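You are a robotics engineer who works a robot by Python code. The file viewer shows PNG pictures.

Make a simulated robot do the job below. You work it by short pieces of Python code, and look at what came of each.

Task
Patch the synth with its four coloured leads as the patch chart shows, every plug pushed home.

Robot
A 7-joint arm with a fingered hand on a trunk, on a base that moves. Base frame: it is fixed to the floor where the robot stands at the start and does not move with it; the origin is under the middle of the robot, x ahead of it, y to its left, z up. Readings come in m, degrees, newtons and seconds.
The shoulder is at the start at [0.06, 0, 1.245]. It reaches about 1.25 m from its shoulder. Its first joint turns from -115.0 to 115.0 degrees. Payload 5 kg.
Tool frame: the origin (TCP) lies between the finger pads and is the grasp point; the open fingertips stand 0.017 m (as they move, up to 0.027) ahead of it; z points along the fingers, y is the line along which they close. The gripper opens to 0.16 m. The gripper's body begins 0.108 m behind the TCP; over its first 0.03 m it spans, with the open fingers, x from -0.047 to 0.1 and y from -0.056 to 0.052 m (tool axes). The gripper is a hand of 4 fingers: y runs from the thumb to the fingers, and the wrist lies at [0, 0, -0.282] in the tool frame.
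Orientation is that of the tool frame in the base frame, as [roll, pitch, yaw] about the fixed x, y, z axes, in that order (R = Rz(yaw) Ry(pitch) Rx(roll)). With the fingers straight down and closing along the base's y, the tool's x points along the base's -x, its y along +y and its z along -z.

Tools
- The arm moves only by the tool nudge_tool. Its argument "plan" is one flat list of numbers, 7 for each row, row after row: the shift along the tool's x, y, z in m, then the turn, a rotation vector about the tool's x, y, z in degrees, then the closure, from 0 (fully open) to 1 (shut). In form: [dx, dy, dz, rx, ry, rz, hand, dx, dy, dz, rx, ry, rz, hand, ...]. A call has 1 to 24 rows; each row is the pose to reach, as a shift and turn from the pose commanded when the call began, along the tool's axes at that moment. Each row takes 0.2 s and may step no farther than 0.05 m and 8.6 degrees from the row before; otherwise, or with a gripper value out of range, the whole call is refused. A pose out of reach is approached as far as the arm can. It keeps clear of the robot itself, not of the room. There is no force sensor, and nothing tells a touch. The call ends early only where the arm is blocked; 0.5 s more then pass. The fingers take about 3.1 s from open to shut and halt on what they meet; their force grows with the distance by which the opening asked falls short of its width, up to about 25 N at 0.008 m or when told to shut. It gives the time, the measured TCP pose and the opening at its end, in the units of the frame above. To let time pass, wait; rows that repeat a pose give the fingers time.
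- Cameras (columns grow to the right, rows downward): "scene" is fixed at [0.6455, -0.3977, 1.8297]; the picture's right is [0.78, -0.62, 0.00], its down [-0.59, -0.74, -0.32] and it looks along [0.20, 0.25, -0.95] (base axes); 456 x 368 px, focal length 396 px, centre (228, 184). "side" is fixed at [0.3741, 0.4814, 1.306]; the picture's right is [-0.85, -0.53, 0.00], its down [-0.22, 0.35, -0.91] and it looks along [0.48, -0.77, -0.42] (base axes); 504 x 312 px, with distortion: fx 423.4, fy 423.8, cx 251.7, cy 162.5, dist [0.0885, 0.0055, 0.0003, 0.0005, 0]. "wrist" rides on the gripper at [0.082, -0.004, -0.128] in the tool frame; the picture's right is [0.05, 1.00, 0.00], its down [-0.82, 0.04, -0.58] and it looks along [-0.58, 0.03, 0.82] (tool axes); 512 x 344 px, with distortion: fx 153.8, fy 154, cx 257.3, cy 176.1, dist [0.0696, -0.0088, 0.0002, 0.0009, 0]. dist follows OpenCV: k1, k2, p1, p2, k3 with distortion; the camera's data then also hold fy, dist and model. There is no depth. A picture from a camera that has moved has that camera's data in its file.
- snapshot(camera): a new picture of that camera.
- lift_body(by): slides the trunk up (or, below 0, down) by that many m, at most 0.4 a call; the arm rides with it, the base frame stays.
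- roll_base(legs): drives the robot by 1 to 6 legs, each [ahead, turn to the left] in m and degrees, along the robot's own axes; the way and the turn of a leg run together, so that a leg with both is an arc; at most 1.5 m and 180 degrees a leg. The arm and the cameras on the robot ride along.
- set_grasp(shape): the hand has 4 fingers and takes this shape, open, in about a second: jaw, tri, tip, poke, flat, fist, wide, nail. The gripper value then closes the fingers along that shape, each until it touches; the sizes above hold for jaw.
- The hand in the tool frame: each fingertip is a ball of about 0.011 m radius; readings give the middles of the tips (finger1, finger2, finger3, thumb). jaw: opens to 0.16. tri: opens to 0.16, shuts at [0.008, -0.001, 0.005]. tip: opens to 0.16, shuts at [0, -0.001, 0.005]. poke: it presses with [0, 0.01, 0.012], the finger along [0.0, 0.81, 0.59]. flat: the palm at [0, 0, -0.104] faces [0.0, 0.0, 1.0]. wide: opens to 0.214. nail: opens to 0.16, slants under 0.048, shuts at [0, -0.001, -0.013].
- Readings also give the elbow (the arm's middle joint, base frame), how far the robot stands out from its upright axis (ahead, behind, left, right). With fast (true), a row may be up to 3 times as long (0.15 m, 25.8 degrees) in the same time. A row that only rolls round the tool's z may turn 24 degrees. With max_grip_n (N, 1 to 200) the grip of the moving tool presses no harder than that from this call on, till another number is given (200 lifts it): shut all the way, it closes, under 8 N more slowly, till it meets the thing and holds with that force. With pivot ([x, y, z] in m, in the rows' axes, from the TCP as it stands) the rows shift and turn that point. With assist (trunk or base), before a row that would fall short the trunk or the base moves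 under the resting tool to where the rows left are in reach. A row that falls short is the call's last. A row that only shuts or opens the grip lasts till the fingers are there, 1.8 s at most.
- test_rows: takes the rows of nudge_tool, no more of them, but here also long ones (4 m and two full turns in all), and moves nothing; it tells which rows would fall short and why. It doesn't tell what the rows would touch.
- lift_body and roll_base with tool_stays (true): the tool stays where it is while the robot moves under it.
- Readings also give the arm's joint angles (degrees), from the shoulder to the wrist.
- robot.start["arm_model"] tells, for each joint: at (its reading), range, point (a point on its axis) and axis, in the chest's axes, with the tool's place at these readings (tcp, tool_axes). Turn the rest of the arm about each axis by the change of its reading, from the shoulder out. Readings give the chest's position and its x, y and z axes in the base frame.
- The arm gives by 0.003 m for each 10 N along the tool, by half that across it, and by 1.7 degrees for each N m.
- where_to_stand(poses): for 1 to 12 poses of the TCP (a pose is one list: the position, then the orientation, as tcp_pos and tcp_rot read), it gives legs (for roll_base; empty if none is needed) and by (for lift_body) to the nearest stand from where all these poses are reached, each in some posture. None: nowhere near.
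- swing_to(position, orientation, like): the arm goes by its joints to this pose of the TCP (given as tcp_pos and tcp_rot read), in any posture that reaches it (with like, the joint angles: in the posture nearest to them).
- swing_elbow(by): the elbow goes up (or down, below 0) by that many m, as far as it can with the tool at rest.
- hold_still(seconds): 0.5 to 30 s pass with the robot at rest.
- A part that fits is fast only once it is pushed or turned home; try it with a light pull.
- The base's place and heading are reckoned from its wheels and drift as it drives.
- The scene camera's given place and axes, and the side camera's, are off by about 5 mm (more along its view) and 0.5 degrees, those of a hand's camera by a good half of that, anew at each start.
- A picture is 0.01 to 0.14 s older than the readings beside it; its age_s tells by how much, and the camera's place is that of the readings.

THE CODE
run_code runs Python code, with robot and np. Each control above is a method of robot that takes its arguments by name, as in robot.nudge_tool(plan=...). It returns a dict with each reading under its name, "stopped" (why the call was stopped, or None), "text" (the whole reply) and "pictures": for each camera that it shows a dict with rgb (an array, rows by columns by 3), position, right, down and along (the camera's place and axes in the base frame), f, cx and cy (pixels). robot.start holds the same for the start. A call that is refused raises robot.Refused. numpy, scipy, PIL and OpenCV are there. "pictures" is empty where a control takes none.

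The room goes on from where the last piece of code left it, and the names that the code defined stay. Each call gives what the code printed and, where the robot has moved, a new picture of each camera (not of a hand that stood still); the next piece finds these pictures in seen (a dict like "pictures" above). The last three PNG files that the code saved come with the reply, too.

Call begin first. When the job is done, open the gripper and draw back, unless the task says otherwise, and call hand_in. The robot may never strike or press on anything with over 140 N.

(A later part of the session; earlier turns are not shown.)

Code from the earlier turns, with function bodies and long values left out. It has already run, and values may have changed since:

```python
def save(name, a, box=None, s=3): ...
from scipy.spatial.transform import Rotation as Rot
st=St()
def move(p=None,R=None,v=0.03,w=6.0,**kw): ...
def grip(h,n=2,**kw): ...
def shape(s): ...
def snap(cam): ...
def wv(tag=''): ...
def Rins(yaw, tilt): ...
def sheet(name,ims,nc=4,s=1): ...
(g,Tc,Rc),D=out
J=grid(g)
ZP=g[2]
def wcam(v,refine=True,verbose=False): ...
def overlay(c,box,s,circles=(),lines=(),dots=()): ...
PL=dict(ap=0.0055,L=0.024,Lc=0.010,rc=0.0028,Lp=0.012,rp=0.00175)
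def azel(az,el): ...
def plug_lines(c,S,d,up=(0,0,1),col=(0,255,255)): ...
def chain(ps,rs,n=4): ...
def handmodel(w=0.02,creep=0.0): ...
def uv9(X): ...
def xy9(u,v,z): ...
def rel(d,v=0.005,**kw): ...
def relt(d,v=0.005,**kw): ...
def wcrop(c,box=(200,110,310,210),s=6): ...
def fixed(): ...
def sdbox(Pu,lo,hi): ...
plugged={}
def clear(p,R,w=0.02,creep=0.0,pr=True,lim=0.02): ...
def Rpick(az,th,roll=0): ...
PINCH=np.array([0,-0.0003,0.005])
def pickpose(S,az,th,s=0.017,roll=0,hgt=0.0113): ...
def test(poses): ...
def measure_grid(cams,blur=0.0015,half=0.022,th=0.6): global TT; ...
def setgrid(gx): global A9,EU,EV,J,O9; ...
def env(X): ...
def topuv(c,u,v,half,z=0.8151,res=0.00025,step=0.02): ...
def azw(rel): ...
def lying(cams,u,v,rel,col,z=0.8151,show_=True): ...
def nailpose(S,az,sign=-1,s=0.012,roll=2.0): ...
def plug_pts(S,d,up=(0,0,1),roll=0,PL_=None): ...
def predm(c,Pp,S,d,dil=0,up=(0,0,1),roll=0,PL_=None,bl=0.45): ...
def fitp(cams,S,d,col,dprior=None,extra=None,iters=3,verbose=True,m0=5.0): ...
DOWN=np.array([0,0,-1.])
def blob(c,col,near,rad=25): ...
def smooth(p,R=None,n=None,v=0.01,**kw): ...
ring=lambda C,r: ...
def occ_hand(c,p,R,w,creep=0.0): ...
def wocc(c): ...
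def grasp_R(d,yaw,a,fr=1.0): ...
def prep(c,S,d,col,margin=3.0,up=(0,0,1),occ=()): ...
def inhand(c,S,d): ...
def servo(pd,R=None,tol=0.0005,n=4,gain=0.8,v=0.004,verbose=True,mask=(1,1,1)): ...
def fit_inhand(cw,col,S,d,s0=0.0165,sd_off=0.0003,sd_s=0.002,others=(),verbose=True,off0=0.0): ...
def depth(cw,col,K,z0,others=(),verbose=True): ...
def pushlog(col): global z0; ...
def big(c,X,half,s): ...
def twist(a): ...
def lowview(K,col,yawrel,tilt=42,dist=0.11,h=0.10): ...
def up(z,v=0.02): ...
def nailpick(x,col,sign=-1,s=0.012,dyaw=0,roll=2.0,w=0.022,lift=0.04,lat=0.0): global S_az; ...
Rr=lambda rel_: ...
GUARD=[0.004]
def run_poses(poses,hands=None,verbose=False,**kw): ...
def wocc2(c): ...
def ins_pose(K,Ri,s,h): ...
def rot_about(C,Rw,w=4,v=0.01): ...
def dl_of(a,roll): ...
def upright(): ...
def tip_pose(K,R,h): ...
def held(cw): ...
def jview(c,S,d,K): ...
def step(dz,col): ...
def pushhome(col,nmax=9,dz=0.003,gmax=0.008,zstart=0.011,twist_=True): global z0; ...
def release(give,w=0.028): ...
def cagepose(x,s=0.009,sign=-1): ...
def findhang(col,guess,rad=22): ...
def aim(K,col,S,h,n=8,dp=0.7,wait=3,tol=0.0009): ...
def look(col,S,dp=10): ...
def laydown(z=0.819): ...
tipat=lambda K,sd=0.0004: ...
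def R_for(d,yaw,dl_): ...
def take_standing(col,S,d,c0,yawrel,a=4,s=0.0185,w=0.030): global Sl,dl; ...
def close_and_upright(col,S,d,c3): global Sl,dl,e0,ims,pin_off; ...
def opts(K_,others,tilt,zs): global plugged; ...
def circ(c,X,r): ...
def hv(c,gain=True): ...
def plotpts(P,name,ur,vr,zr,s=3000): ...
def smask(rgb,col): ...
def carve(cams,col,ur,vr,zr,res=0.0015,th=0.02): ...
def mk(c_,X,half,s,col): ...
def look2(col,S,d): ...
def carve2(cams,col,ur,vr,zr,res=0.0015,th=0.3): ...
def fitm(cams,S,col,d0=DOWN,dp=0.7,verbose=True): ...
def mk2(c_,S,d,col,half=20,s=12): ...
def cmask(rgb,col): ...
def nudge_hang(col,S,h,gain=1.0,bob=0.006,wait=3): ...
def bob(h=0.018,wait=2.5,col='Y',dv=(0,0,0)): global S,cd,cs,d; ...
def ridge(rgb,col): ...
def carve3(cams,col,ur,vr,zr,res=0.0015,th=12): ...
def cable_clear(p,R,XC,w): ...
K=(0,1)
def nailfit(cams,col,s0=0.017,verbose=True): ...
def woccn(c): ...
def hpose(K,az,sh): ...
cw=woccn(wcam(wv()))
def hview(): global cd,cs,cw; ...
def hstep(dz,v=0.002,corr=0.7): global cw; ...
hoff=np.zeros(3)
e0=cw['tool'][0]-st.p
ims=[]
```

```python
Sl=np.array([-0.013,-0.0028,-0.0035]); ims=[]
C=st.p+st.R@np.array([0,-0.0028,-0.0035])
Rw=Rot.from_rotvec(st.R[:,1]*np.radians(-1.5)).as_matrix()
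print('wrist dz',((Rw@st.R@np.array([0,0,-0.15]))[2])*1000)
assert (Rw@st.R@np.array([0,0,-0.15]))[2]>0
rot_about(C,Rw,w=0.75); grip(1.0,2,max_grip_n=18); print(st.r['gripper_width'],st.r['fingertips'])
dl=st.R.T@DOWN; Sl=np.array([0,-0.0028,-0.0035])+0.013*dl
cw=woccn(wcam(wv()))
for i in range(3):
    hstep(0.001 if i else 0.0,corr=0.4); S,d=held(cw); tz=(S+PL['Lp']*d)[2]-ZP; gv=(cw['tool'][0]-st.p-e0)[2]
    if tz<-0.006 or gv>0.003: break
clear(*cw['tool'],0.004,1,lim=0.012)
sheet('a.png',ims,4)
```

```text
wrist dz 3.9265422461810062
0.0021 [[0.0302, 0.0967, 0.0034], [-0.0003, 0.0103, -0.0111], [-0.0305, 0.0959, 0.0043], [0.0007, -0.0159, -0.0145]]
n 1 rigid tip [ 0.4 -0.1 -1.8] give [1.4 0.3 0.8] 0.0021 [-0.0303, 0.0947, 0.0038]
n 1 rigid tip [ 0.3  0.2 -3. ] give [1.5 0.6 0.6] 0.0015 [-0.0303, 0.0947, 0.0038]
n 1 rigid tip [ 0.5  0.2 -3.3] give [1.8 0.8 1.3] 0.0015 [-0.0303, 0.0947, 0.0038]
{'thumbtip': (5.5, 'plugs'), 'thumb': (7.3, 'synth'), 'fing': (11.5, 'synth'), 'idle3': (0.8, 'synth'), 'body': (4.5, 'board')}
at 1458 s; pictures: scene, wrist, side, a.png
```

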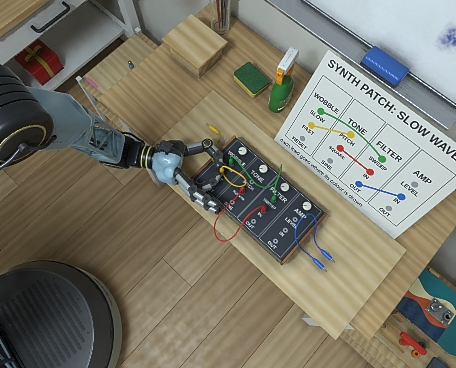

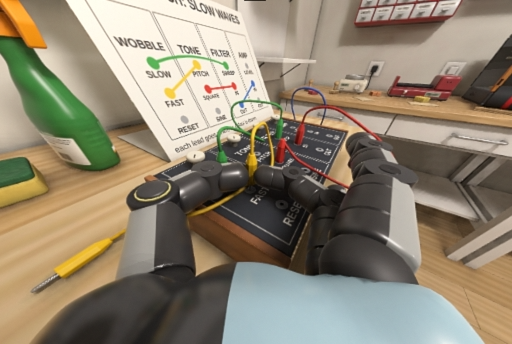

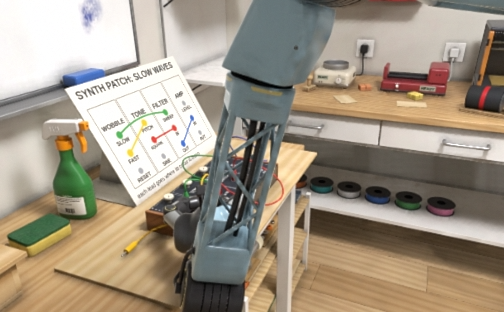

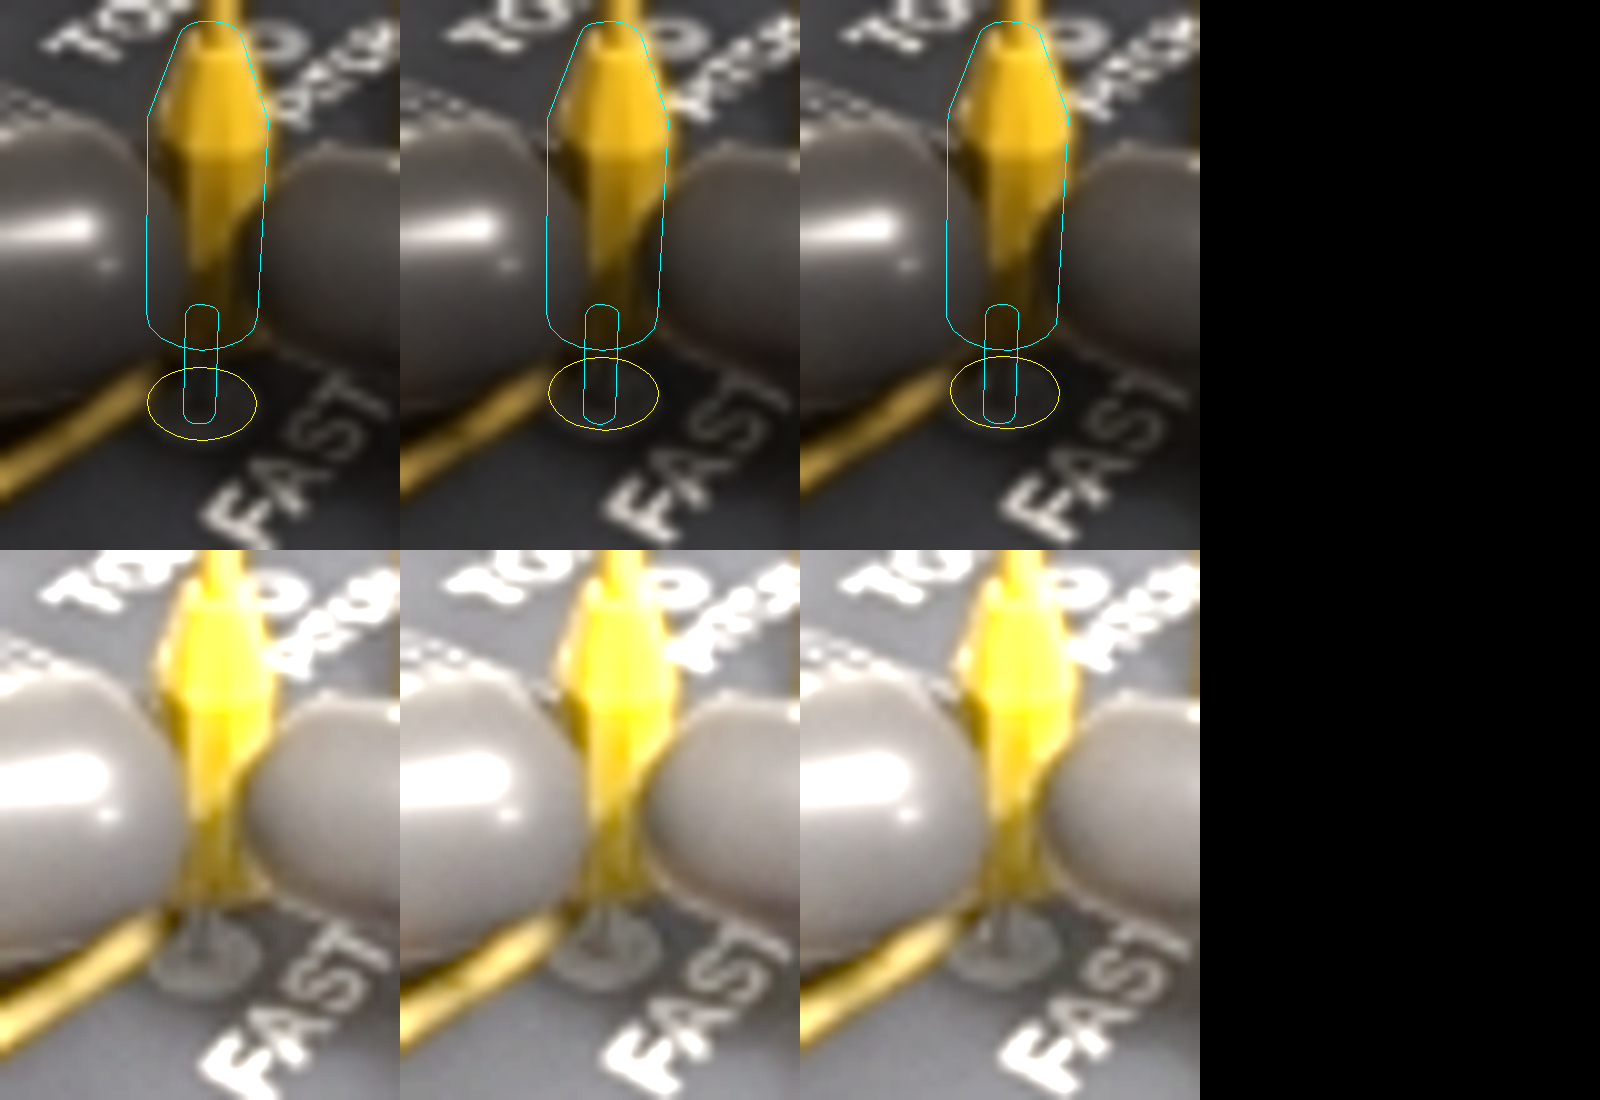

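```python
ims=[]; rel([0.0005,0.0002,0],0.002)
for i in range(4):
    hstep(0.001,corr=0.0); S,d=held(cw); tz=(S+PL['Lp']*d)[2]-ZP; gv=(cw['tool'][0]-st.p-e0)[2]
    if tz<-0.006 or gv>0.0035: break
clear(*cw['tool'],0.004,1,lim=0.012)
sheet('a.png',ims,4)
```

```text
n 2 rigid tip [ 0.5  0.4 -5.2] give [1.3 0.7 0.4] 0.0015 [-0.0306, 0.0939, 0.0042]
n 1 rigid tip [ 0.4  0.3 -5.7] give [1.2 0.6 0.9] 0.0015 [-0.0306, 0.0939, 0.0042]
n 1 rigid tip [ 0.5  0.4 -5.7] give [1.2 0.8 1.9] 0.0015 [-0.0306, 0.0939, 0.0042]
n 2 rigid tip [ 0.4 -0.1 -7. ] give [1.2 0.2 1.6] 0.0015 [-0.0306, 0.0939, 0.0042]
{'thumbtip': (5.6, 'plugs'), 'fingtip': (9.5, 'synth'), 'thumb': (3.6, 'synth'), 'fing': (7.9, 'synth'), 'idle3': (0.8, 'synth'), 'body': (0.8, 'board')}
at 1462 s; pictures: scene, wrist, side, a.png
```

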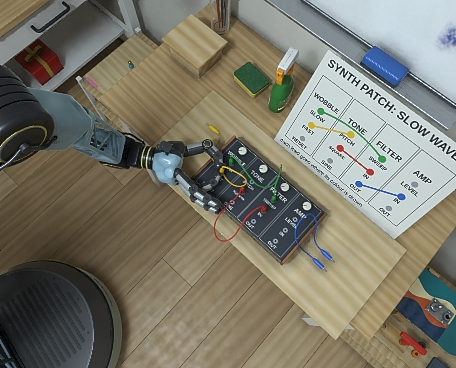

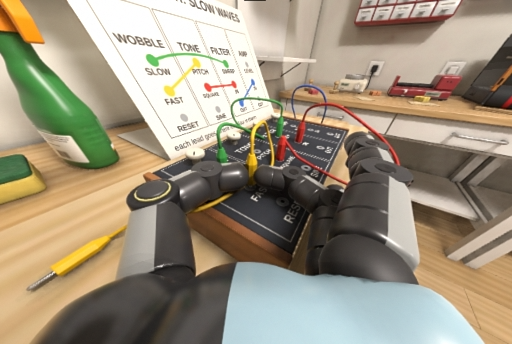

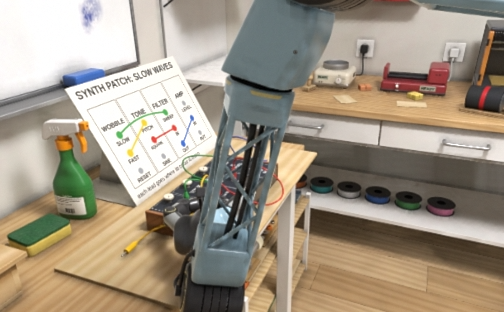

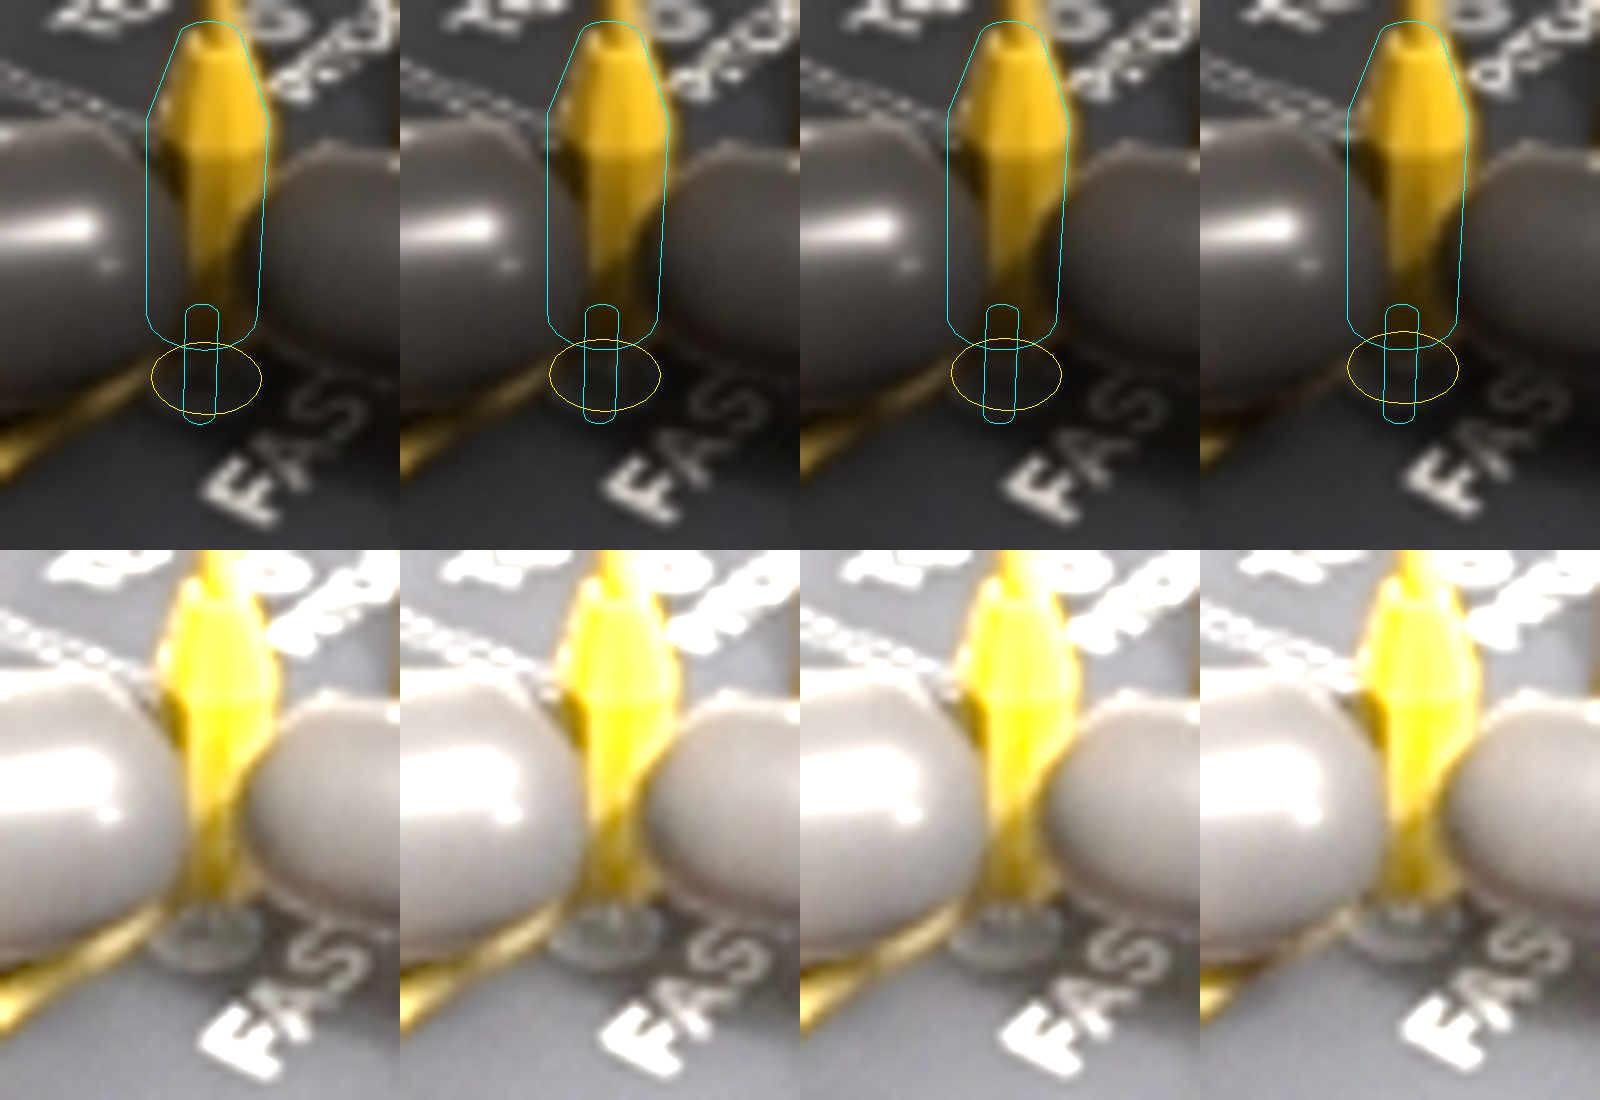

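```python
rel([0.0006,0.0002,0.0012],0.002); grip(1-0.02/0.16,2,max_grip_n=200); st.r=robot.hold_still(seconds=0.5); ims=[]
im1=wcrop(wcam(wv()),(210,130,300,220),7)
rel([0,0,0.006],0.003); move(st.p+st.R@[0,0,-0.03]+[0,0,0.012],v=0.005); st.r=robot.hold_still(seconds=0.5)
cw=wcam(wv()); im2=wcrop(cw,(210,130,300,220),7)
rel([0,0,0.08],0.01); GUARD[0]=0.004
sheet('a.png',[im1,im2],2)
```

```text
at 1470 s; pictures: scene, wrist, side, a.png
```

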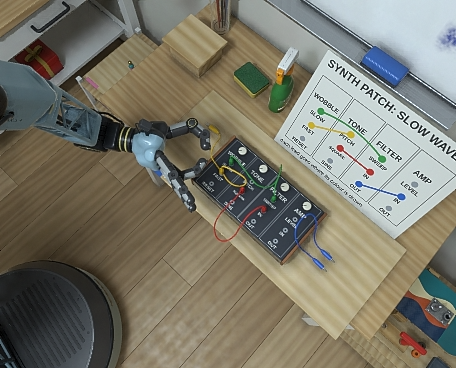

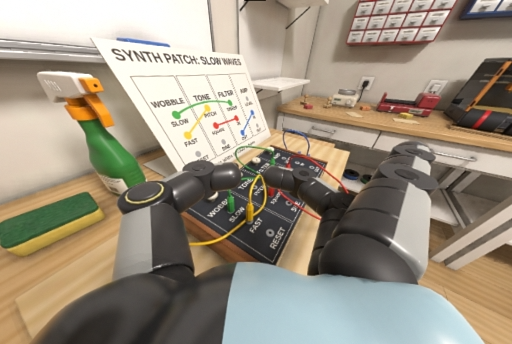

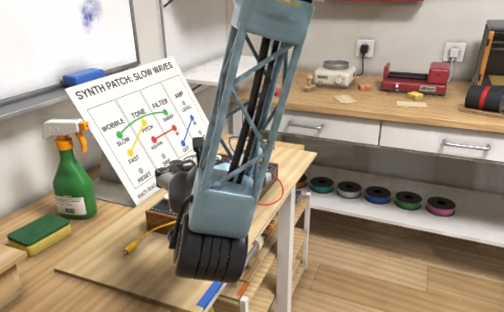

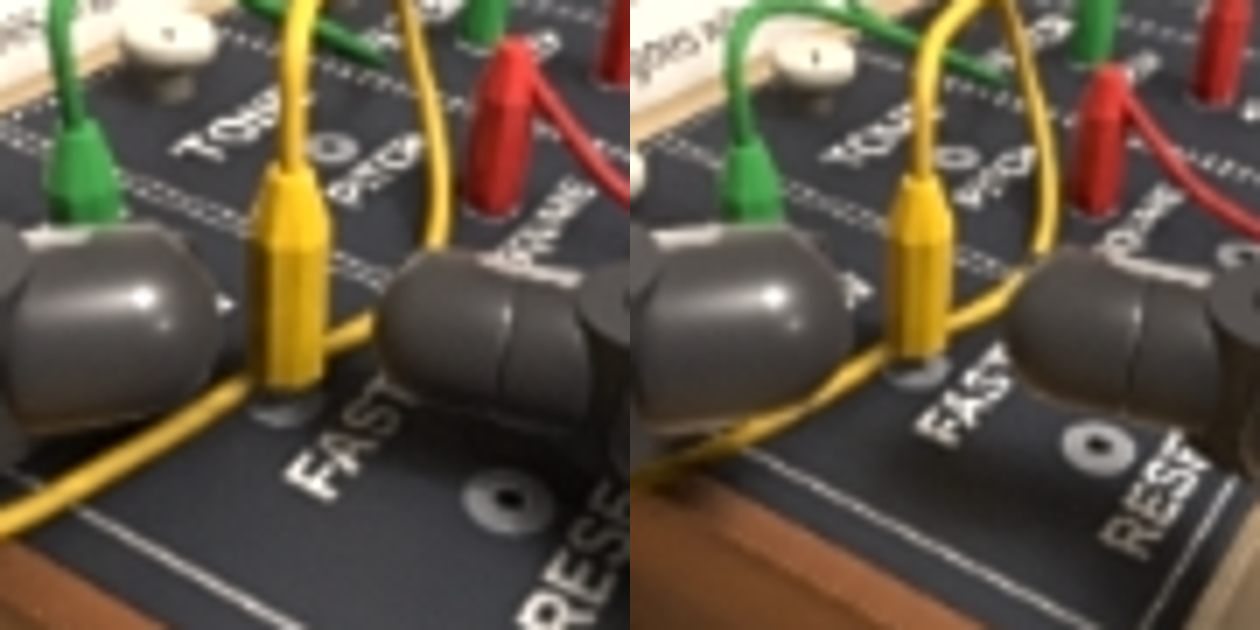

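```python
plugged[(0,1)]='y'
for w_ in [(xy9(-0.04,0.05,1.01),Rins(g[3]+100,-68)),(xy9(-0.01,0.11,1.03),Rins(g[3]+75,-35)),(xy9(0.07,0.15,0.97),Rr(60))]:
    smooth(*w_,v=0.012)
grip(1-0.05/0.16,2); smooth(xy9(0.085,0.15,0.91),Rr(70),v=0.012); st.r=robot.hold_still(seconds=0.5); print(st.r['joint angles'])
c=wcam(wv()); cs,cd=fixed()
save('a.png',topuv(c,0.06,0.11,0.11,res=0.0003,step=0.02),None,1)
```

```text
[15.3, 77.2, 51.1, 52.5, -54.1, 69.6, -142.4]
at 1481 s; pictures: scene, wrist, side, a.png
```

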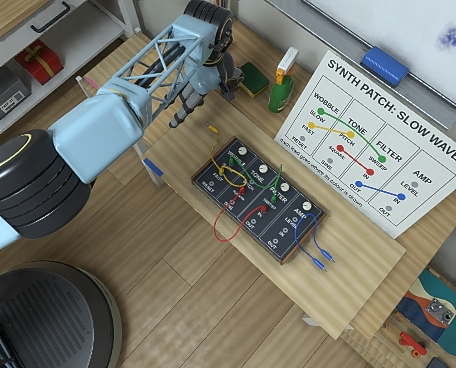

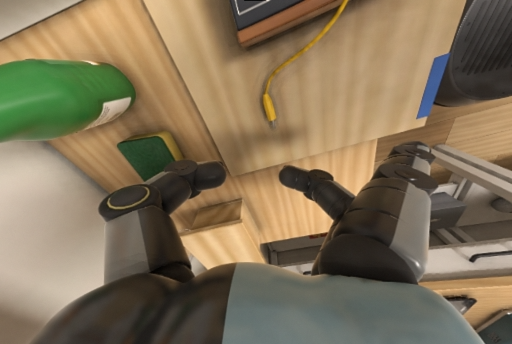

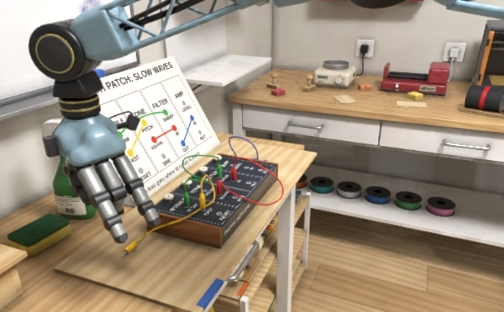

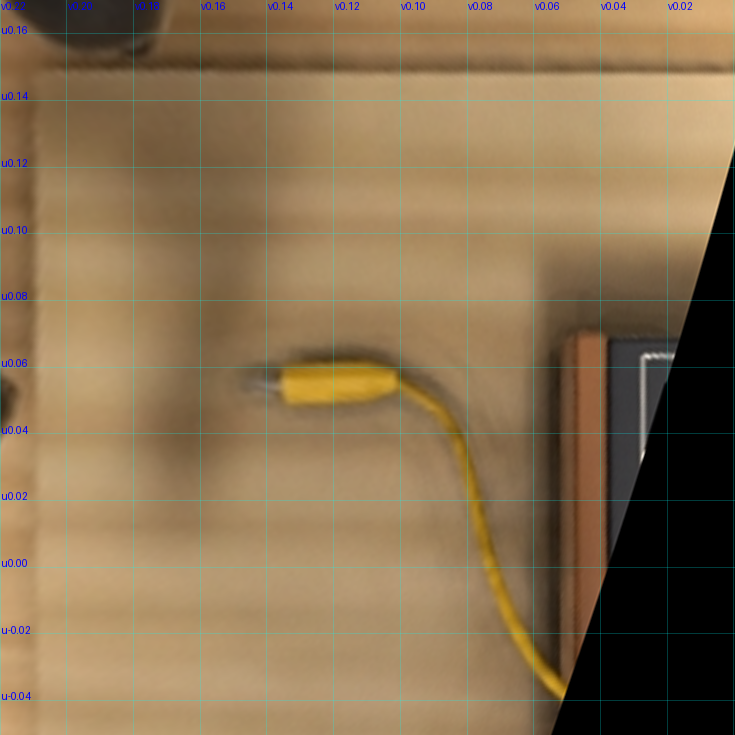

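```python
xa=lying([c],0.055,0.136,93,'y')
S_az=xa[3]; p,R=nailpose(xa[:3],xa[3],-1,0.012,2.5); clear(p+[0,0,0.010],R,0.022,0,lim=0.03); print(test([(p+[0,0,0.06],R),(p,R)])[:60])
nailpick(xa,'y',sign=-1,s=0.012,roll=2.5,lift=0.04)
assert st.r['gripper_width']>0.002
smooth(xy9(0.075,0.08,0.97),Rr(80),v=0.007); smooth(xy9(0.04,0.03,1.11),Rr(70),v=0.007); st.r=robot.hold_still(seconds=0.7)
cs,cd=fixed(); sheet('b.png',[big(cs,J[K]+[0,0,0.04],50,6),big(cd,J[K]+[0,0,0.04],50,6)],2)
```

```text
y S [0.9266 0.0417 0.8151] az,el,dil [101.4413   0.0027  -0.6836] [] rms 0.184
   uv [0.0548 0.1334 0.8151] rel 92.95971355193561
{'thumbtip': (-7.6, 'board'), 'fingtip': (-5.7, 'board'), 'thumb': (7.1, 'board'), 'fing': (7.8, 'board'), 'idle1': (18.8, 'board'), 'idle3': (18.8, 'board')}
every row is in reach
fingertips at the last pose, as now be
err [ 1.2105 -0.5932 -1.2268] n 0
down [0.1809 1.5121 1.3024]
0.0045 [[0.0298, 0.1126, -0.0049], [-0.0001, 0.0109, -0.0117], [-0.0302, 0.1102, -0.0032], [0.0004, -0.0167, -0.0135]]
0.0036 [[0.0298, 0.1, 0.0024], [-0.0001, 0.0109, -0.0117], [-0.0296, 0.1051, 0.0003], [0.0004, -0.0167, -0.0135]]
at 1502 s; pictures: scene, wrist, side, a.png, b.png
```

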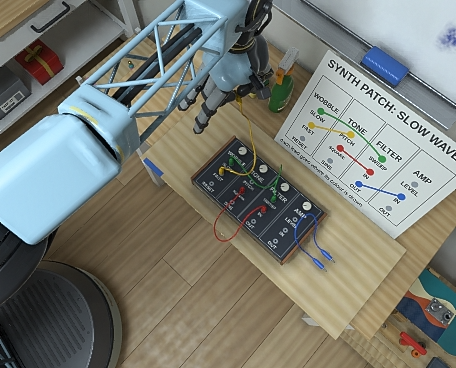

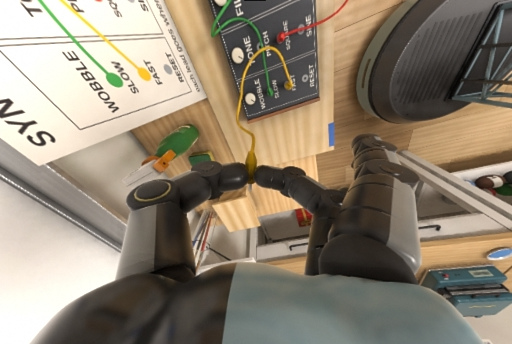

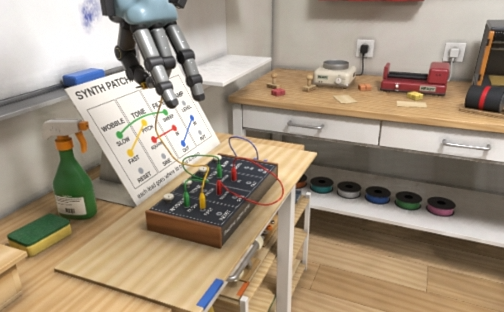

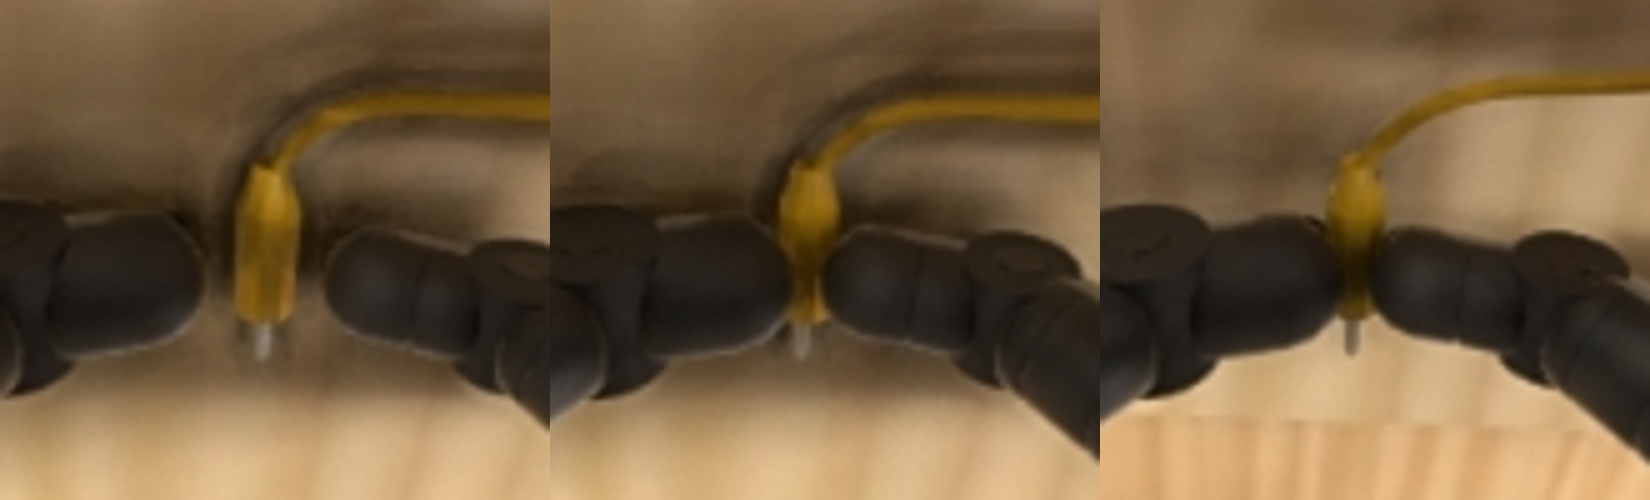

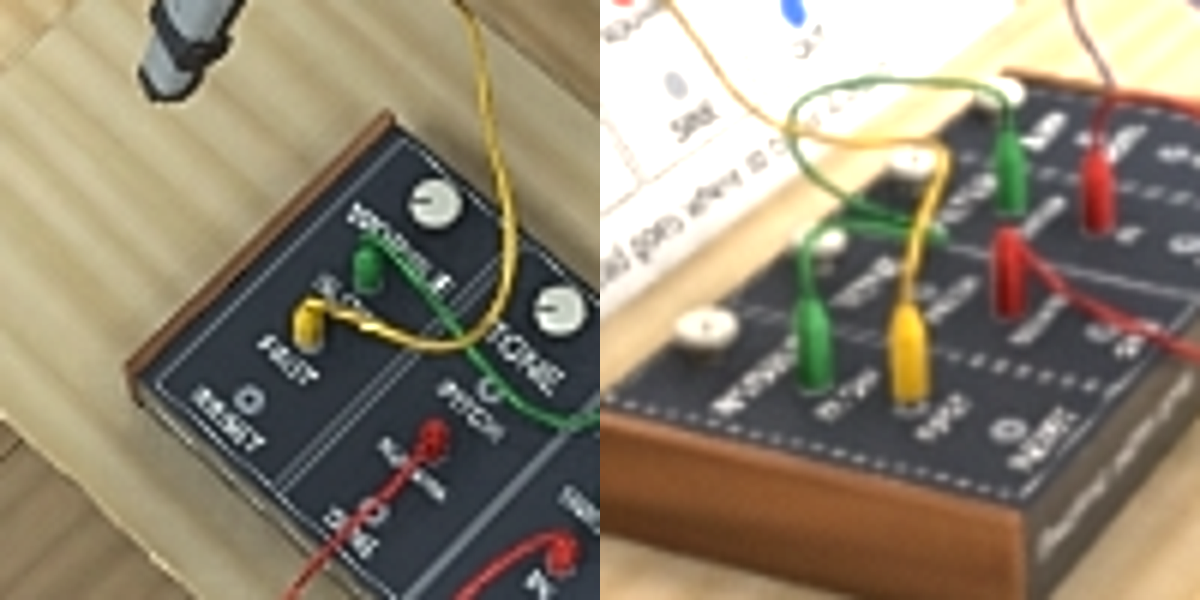

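```python
smooth(xy9(-0.08,0.08,1.13),Rr(70),v=0.008)
smooth(xy9(-0.21,0.11,1.0),Rr(75),v=0.008)
smooth(xy9(-0.25,0.10,0.86),Rr(85),v=0.008)
im=snap('scene')['rgb'][120:300,110:300]
smooth(xy9(-0.247,0.06,0.76),Rr(85),v=0.008); print(st.r['joint angles'],st.r['gripper_width'])
sheet('a.png',[im,snap('scene')['rgb'][120:300,110:300]],2,4)
```

```text
[40.1, 67.9, 40.2, 110.3, -79.7, 37.6, -128.9] 0.0036
at 1519 s; pictures: scene, wrist, side, a.png
```

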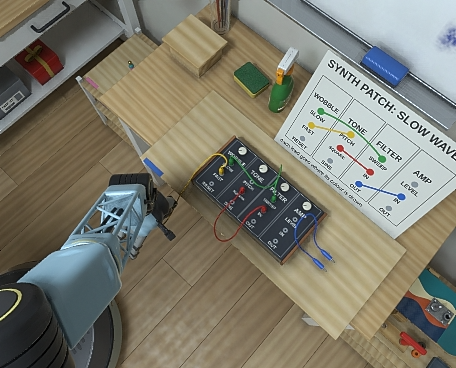

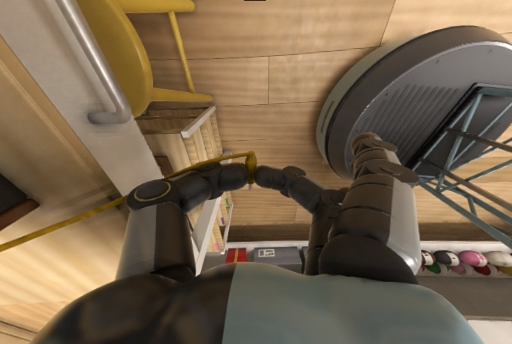

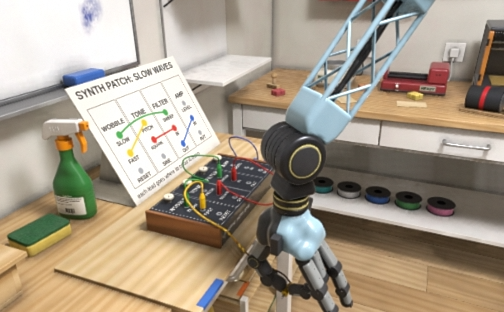

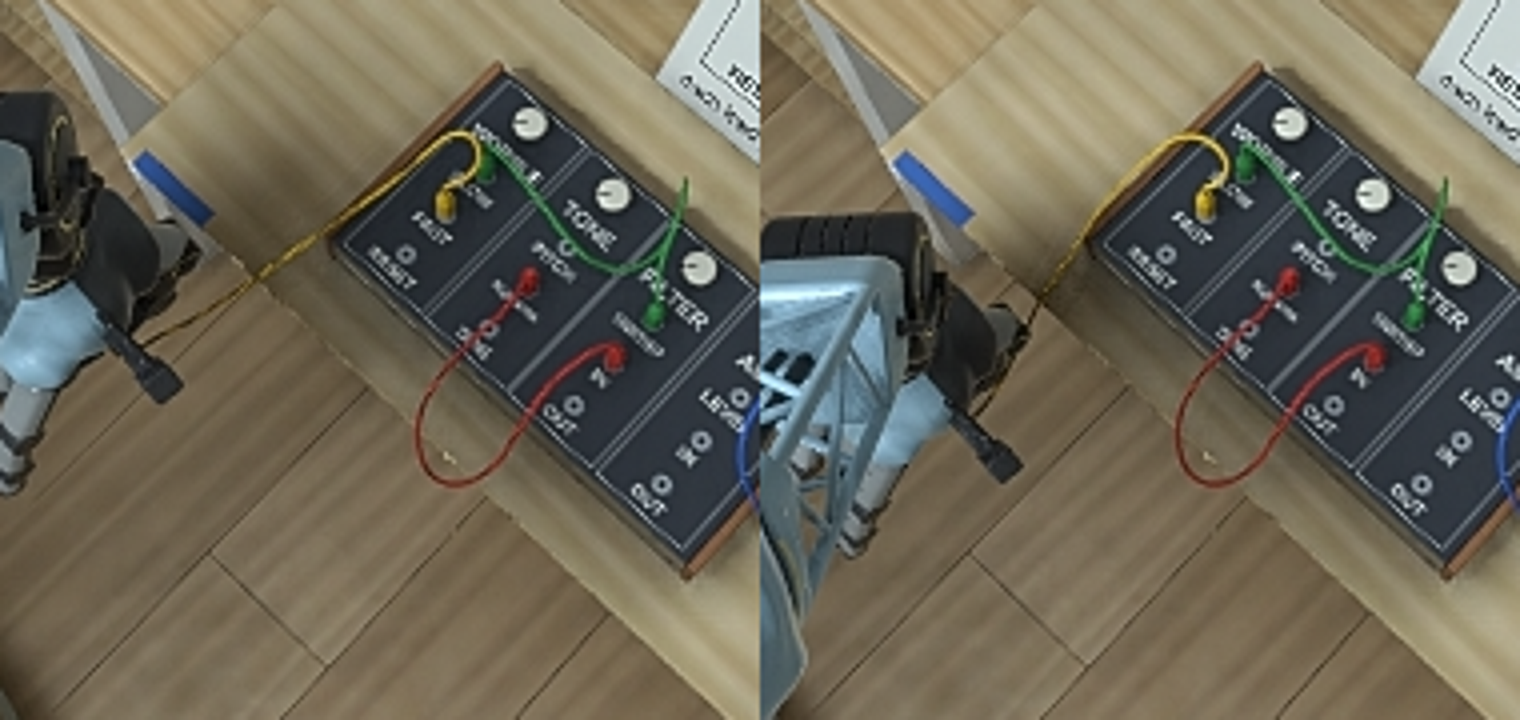

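```python
smooth(xy9(-0.24,0.035,0.705),Rr(85),v=0.006)
im=snap('scene')['rgb'][120:300,110:300]; im1=snap('side')['rgb'][130:310,130:320]
grip(1-0.04/0.16,2,max_grip_n=200); st.r=robot.hold_still(seconds=1.0)
smooth(xy9(-0.28,0.035,0.74),Rr(85),v=0.01); smooth(xy9(-0.28,0.035,0.93),Rr(60),v=0.015)
sheet('a.png',[im,snap('scene')['rgb'][120:300,110:300],im1,snap('side')['rgb'][130:310,130:320]],2,3.5); print(st.r['joint angles'])
```

```text
[50.4, 50.6, 49.9, 119.2, -62.4, 41.7, -117.3]
at 1529 s; pictures: scene, wrist, side, a.png
```

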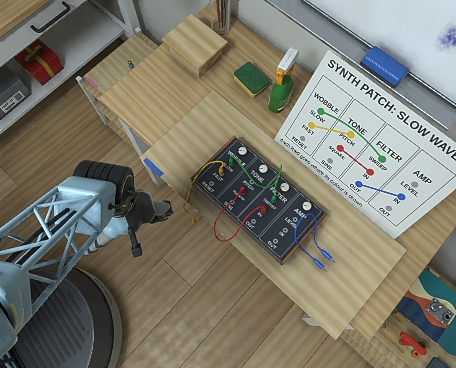

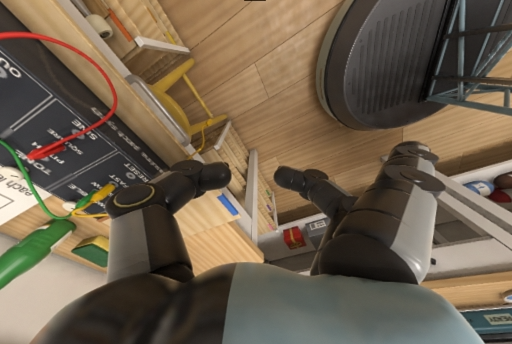

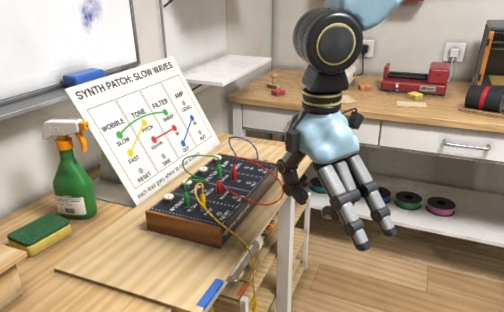

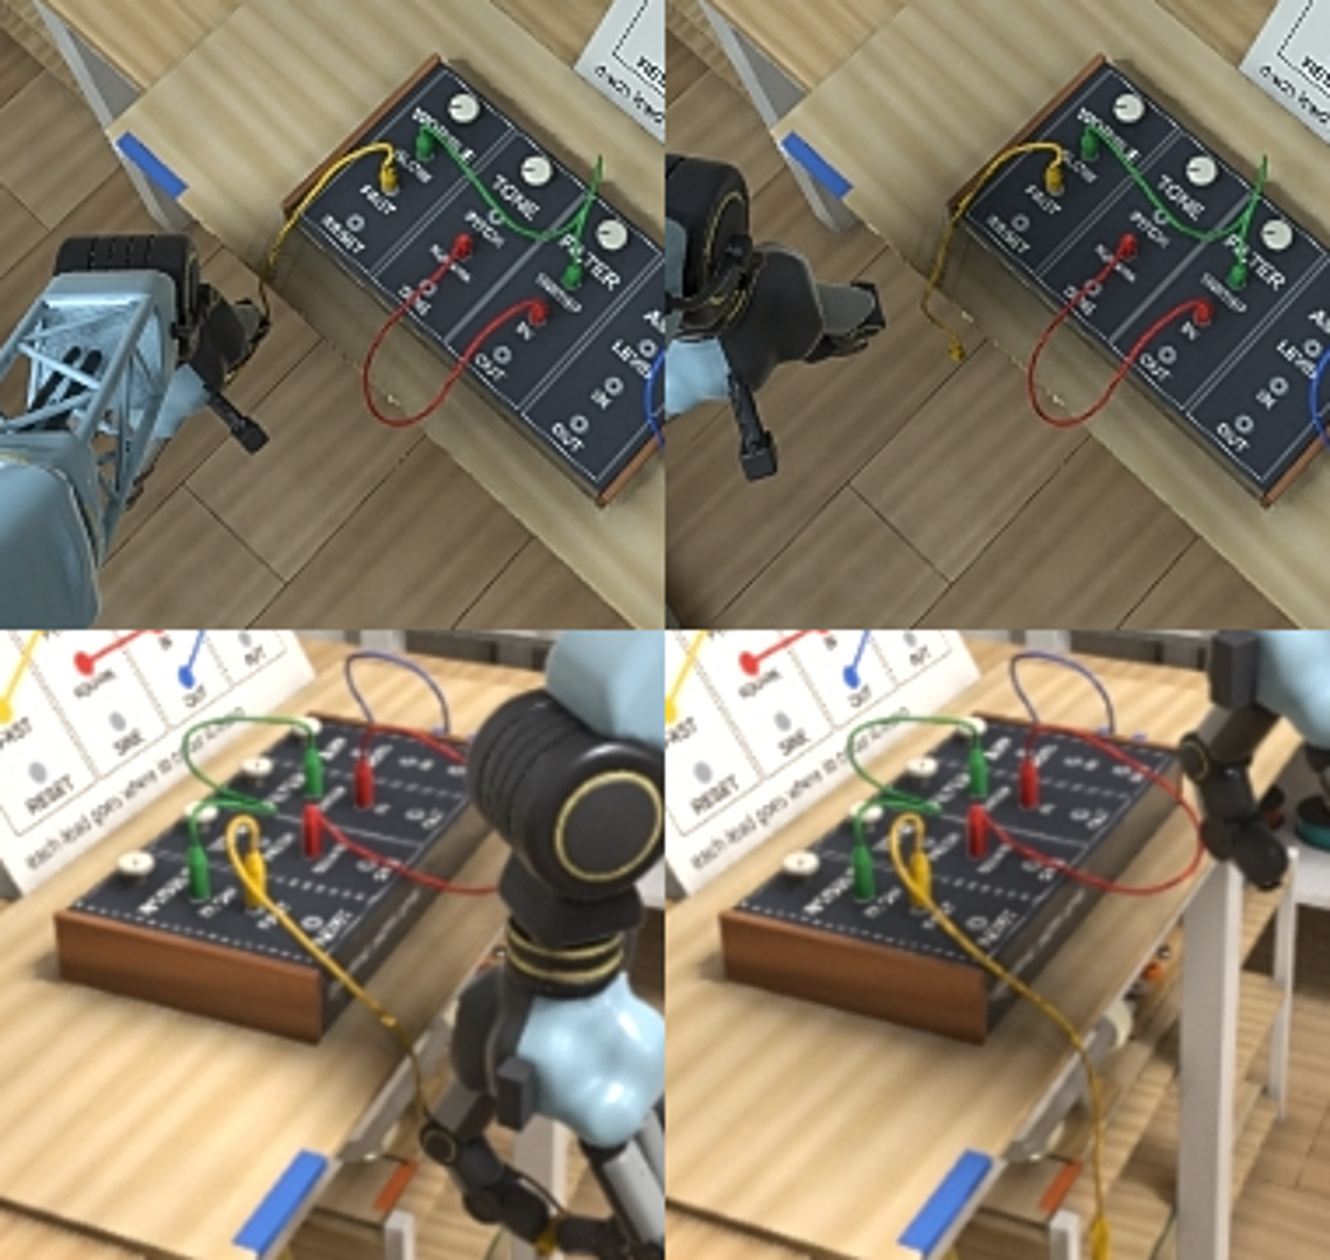

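```python
K=(0,1); del plugged[K]
shape('tip'); grip(1-0.028/0.16,2,max_grip_n=200)
dl=dl_of(3,-4.0); Ri=R_for(DOWN,g[3]-35,dl); s=0.0185
smooth(xy9(-0.15,0.02,1.02),Rr(10),v=0.015); smooth(J[K]+[0,0,0.11],Ri,v=0.012); st.r=robot.hold_still(seconds=0.5)
c=wocc(wcam(wv())); S,d=depth(c,'y',K,0.007); print('shoulder',(S[2]-ZP)*1000,c['n'])
p=J[K]+[0,0,0.0068+s]-Ri@(PINCH+[0,0.0005,0]); clear(p,Ri,0.028); clear(p-[0,0,0.007],Ri,0.009,1)
GUARD[0]=0.0; err=c['tool'][0]-st.p
move(p+[0,0,0.03]-err,Ri,v=0.01); move(p-err,Ri,v=0.005); st.r=robot.hold_still(seconds=0.5)
c3=wocc(servo(p)); S,d=depth(c3,'y',K,0.007); print('shoulder',(S[2]-ZP)*1000,c3['n']); inhand(c3,S,d)
S1,d1=fitp([c3,c],S,d,'y',extra=lambda S,d:(S+PL['Lp']*d*0.5-J[K])[:2]/0.0002); inhand(c3,S1,d1)
sheet('a.png',[jview(cc,S,d,K) for cc in (c,c3)],2)
```

```text
shoulder 5.711832629292646 3
{'thumbtip': (12.1, 'synth'), 'fingtip': (12.5, 'plugs'), 'fing': (17.7, 'plugs')}
{'thumbtip': (5.8, 'synth'), 'fingtip': (8.0, 'synth'), 'fing': (13.0, 'plugs'), 'idle3': (17.6, 'synth')}
servo 0 left [ 0.02  0.1  -0.14] n 3
shoulder 5.762950235309816 3
pinch 19.6 mm from shoulder, axis offset [-0.1  0.3  0. ] a 3.0 roll -3.7
y S [ 0.8547 -0.1041  0.8603] uv [-0.0379 -0.0002  0.8603] d [ 0.0155  0.0157 -0.9998] dil [-0.5  -0.44] rms 0.116
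pinch 19.5 mm from shoulder, axis offset [-0.   0.1  0. ] a 2.5 roll -2.7
at 1545 s; pictures: scene, wrist, side, a.png
```

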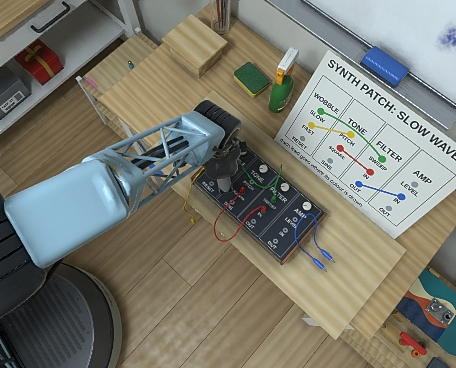

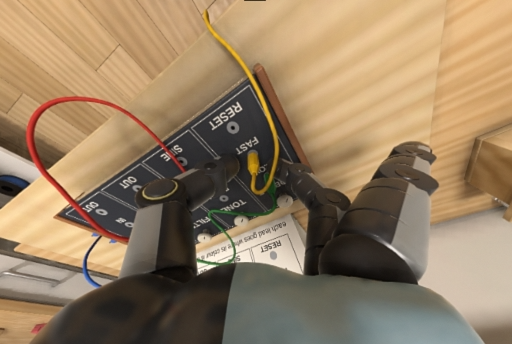

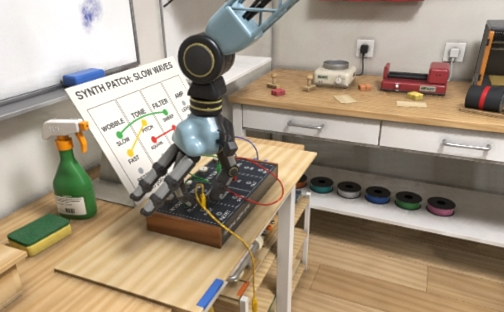

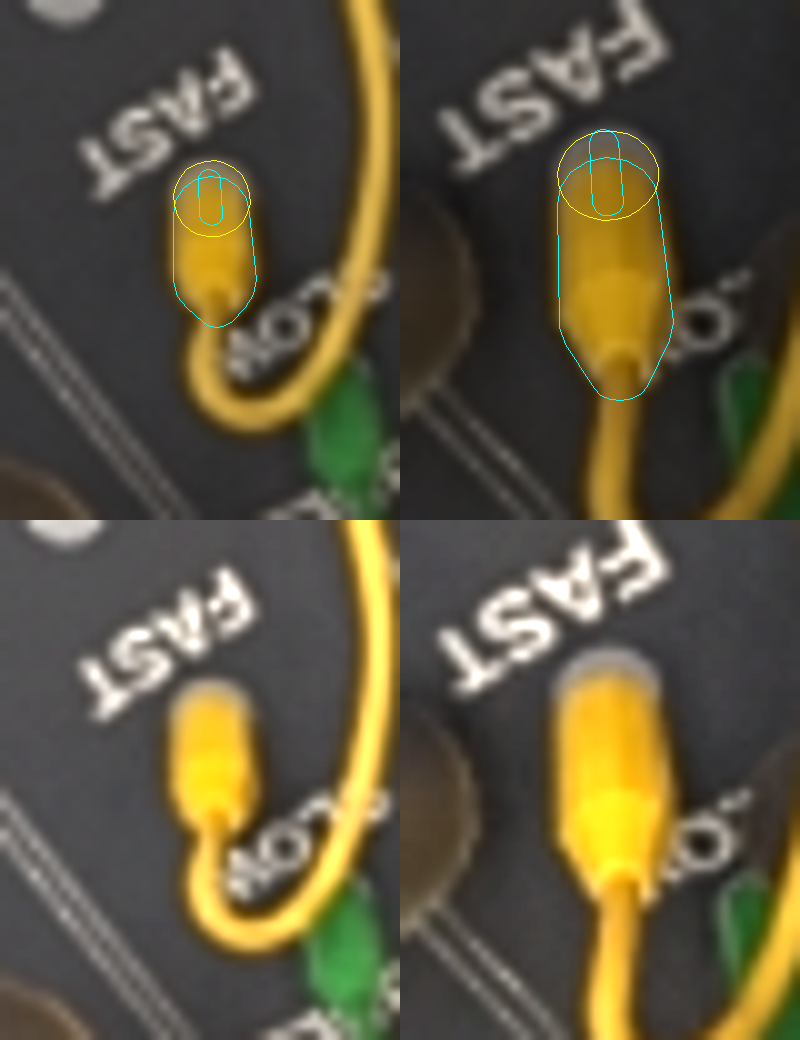

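```python
rel([0,0,-0.0007],0.002); e0=c3['tool'][0]-st.p-[0,0,0.0007]
grip(1-0.016/0.16,1); grip(1.0,1,max_grip_n=7); print(st.r['gripper_width'],st.r['fingertips'])
assert st.r['gripper_width']>0.004
grip(1.0,2,max_grip_n=22); pin_off=-(st.R@np.array([0,0.0005,0]))*[1,1,0]; ims=[]
cw,give=pushhome('y',gmax=0.0075,zstart=0.0057,dz=0.0025)
sheet('a.png',ims,5)
```

```text
0.0125 [[0.0293, 0.1013, 0.0005], [0.0007, 0.0138, 0.005], [-0.0303, 0.1013, 0.0024], [-0.0002, -0.0168, 0.003]]
give 0.5 pinch uvz [-0.3 -0.6 25.2] shoulder 5.9 w 0.0105 n 4
give 2.7 pinch uvz [-0.  -0.6 24.9] shoulder 6.3 w 0.0106 n 4
give 4.0 pinch uvz [-0.2 -0.3 23.7] shoulder 4.8 w 0.0107 n 4
give 4.0 pinch uvz [ 0.2 -0.5 21.2] shoulder 2.6 w 0.0108 n 4
give 4.7 pinch uvz [-0.4 -0.3 19.4] shoulder 0.1 w 0.0108 n 5
at 1553 s; pictures: scene, wrist, side, a.png
```

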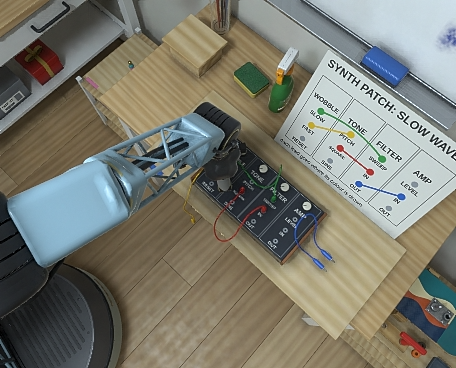

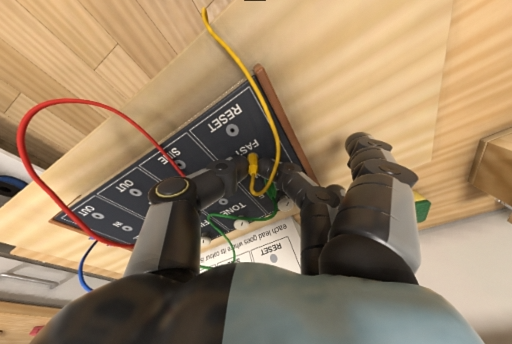

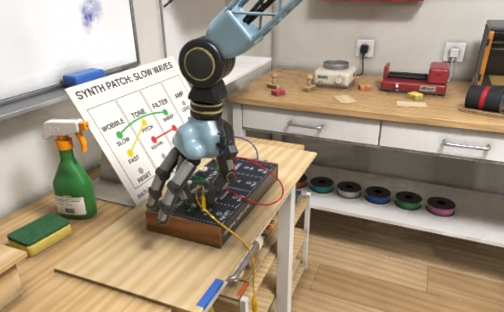

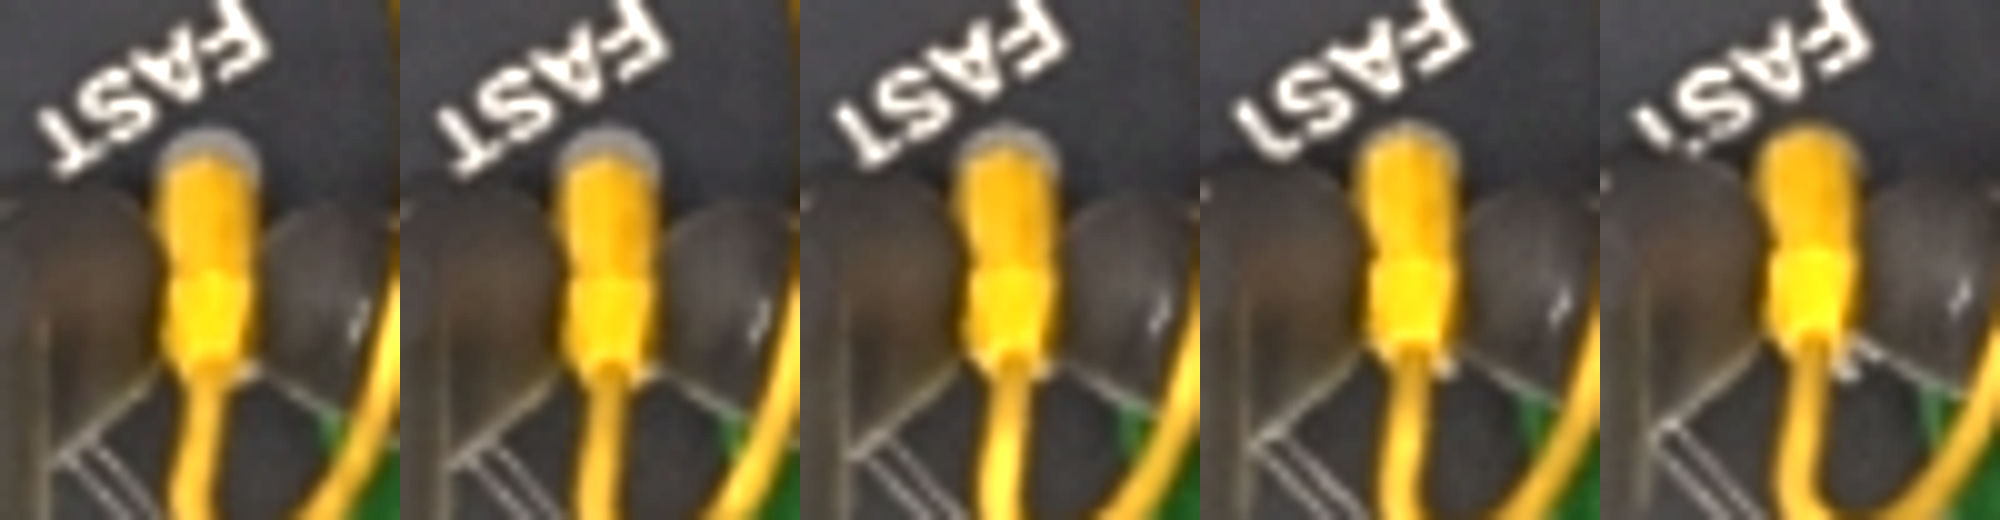

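```python
ims=[]; rel([0,0,-0.002],0.004); cw,give=pushhome('y',nmax=1,zstart=0.0)
release(give); plugged[K]='y'; st.r=robot.hold_still(seconds=0.5)
c=wocc(wcam(wv())); S,d=depth(c,'y',K,0.0); print('released: shoulder',(S[2]-ZP)*1000,c['n']); ims.append(jview(c,S,d,K)[520:])
rel([0,0,0.05],0.006); rel([0,0,0.06],0.012); GUARD[0]=0.004
sheet('a.png',ims,2)
```

```text
give 5.9 pinch uvz [-0.2 -0.  18.6] shoulder -0.2 w 0.0112 n 5
released: shoulder 0.547059570791375 4
at 1561 s; pictures: scene, wrist, side, a.png
```

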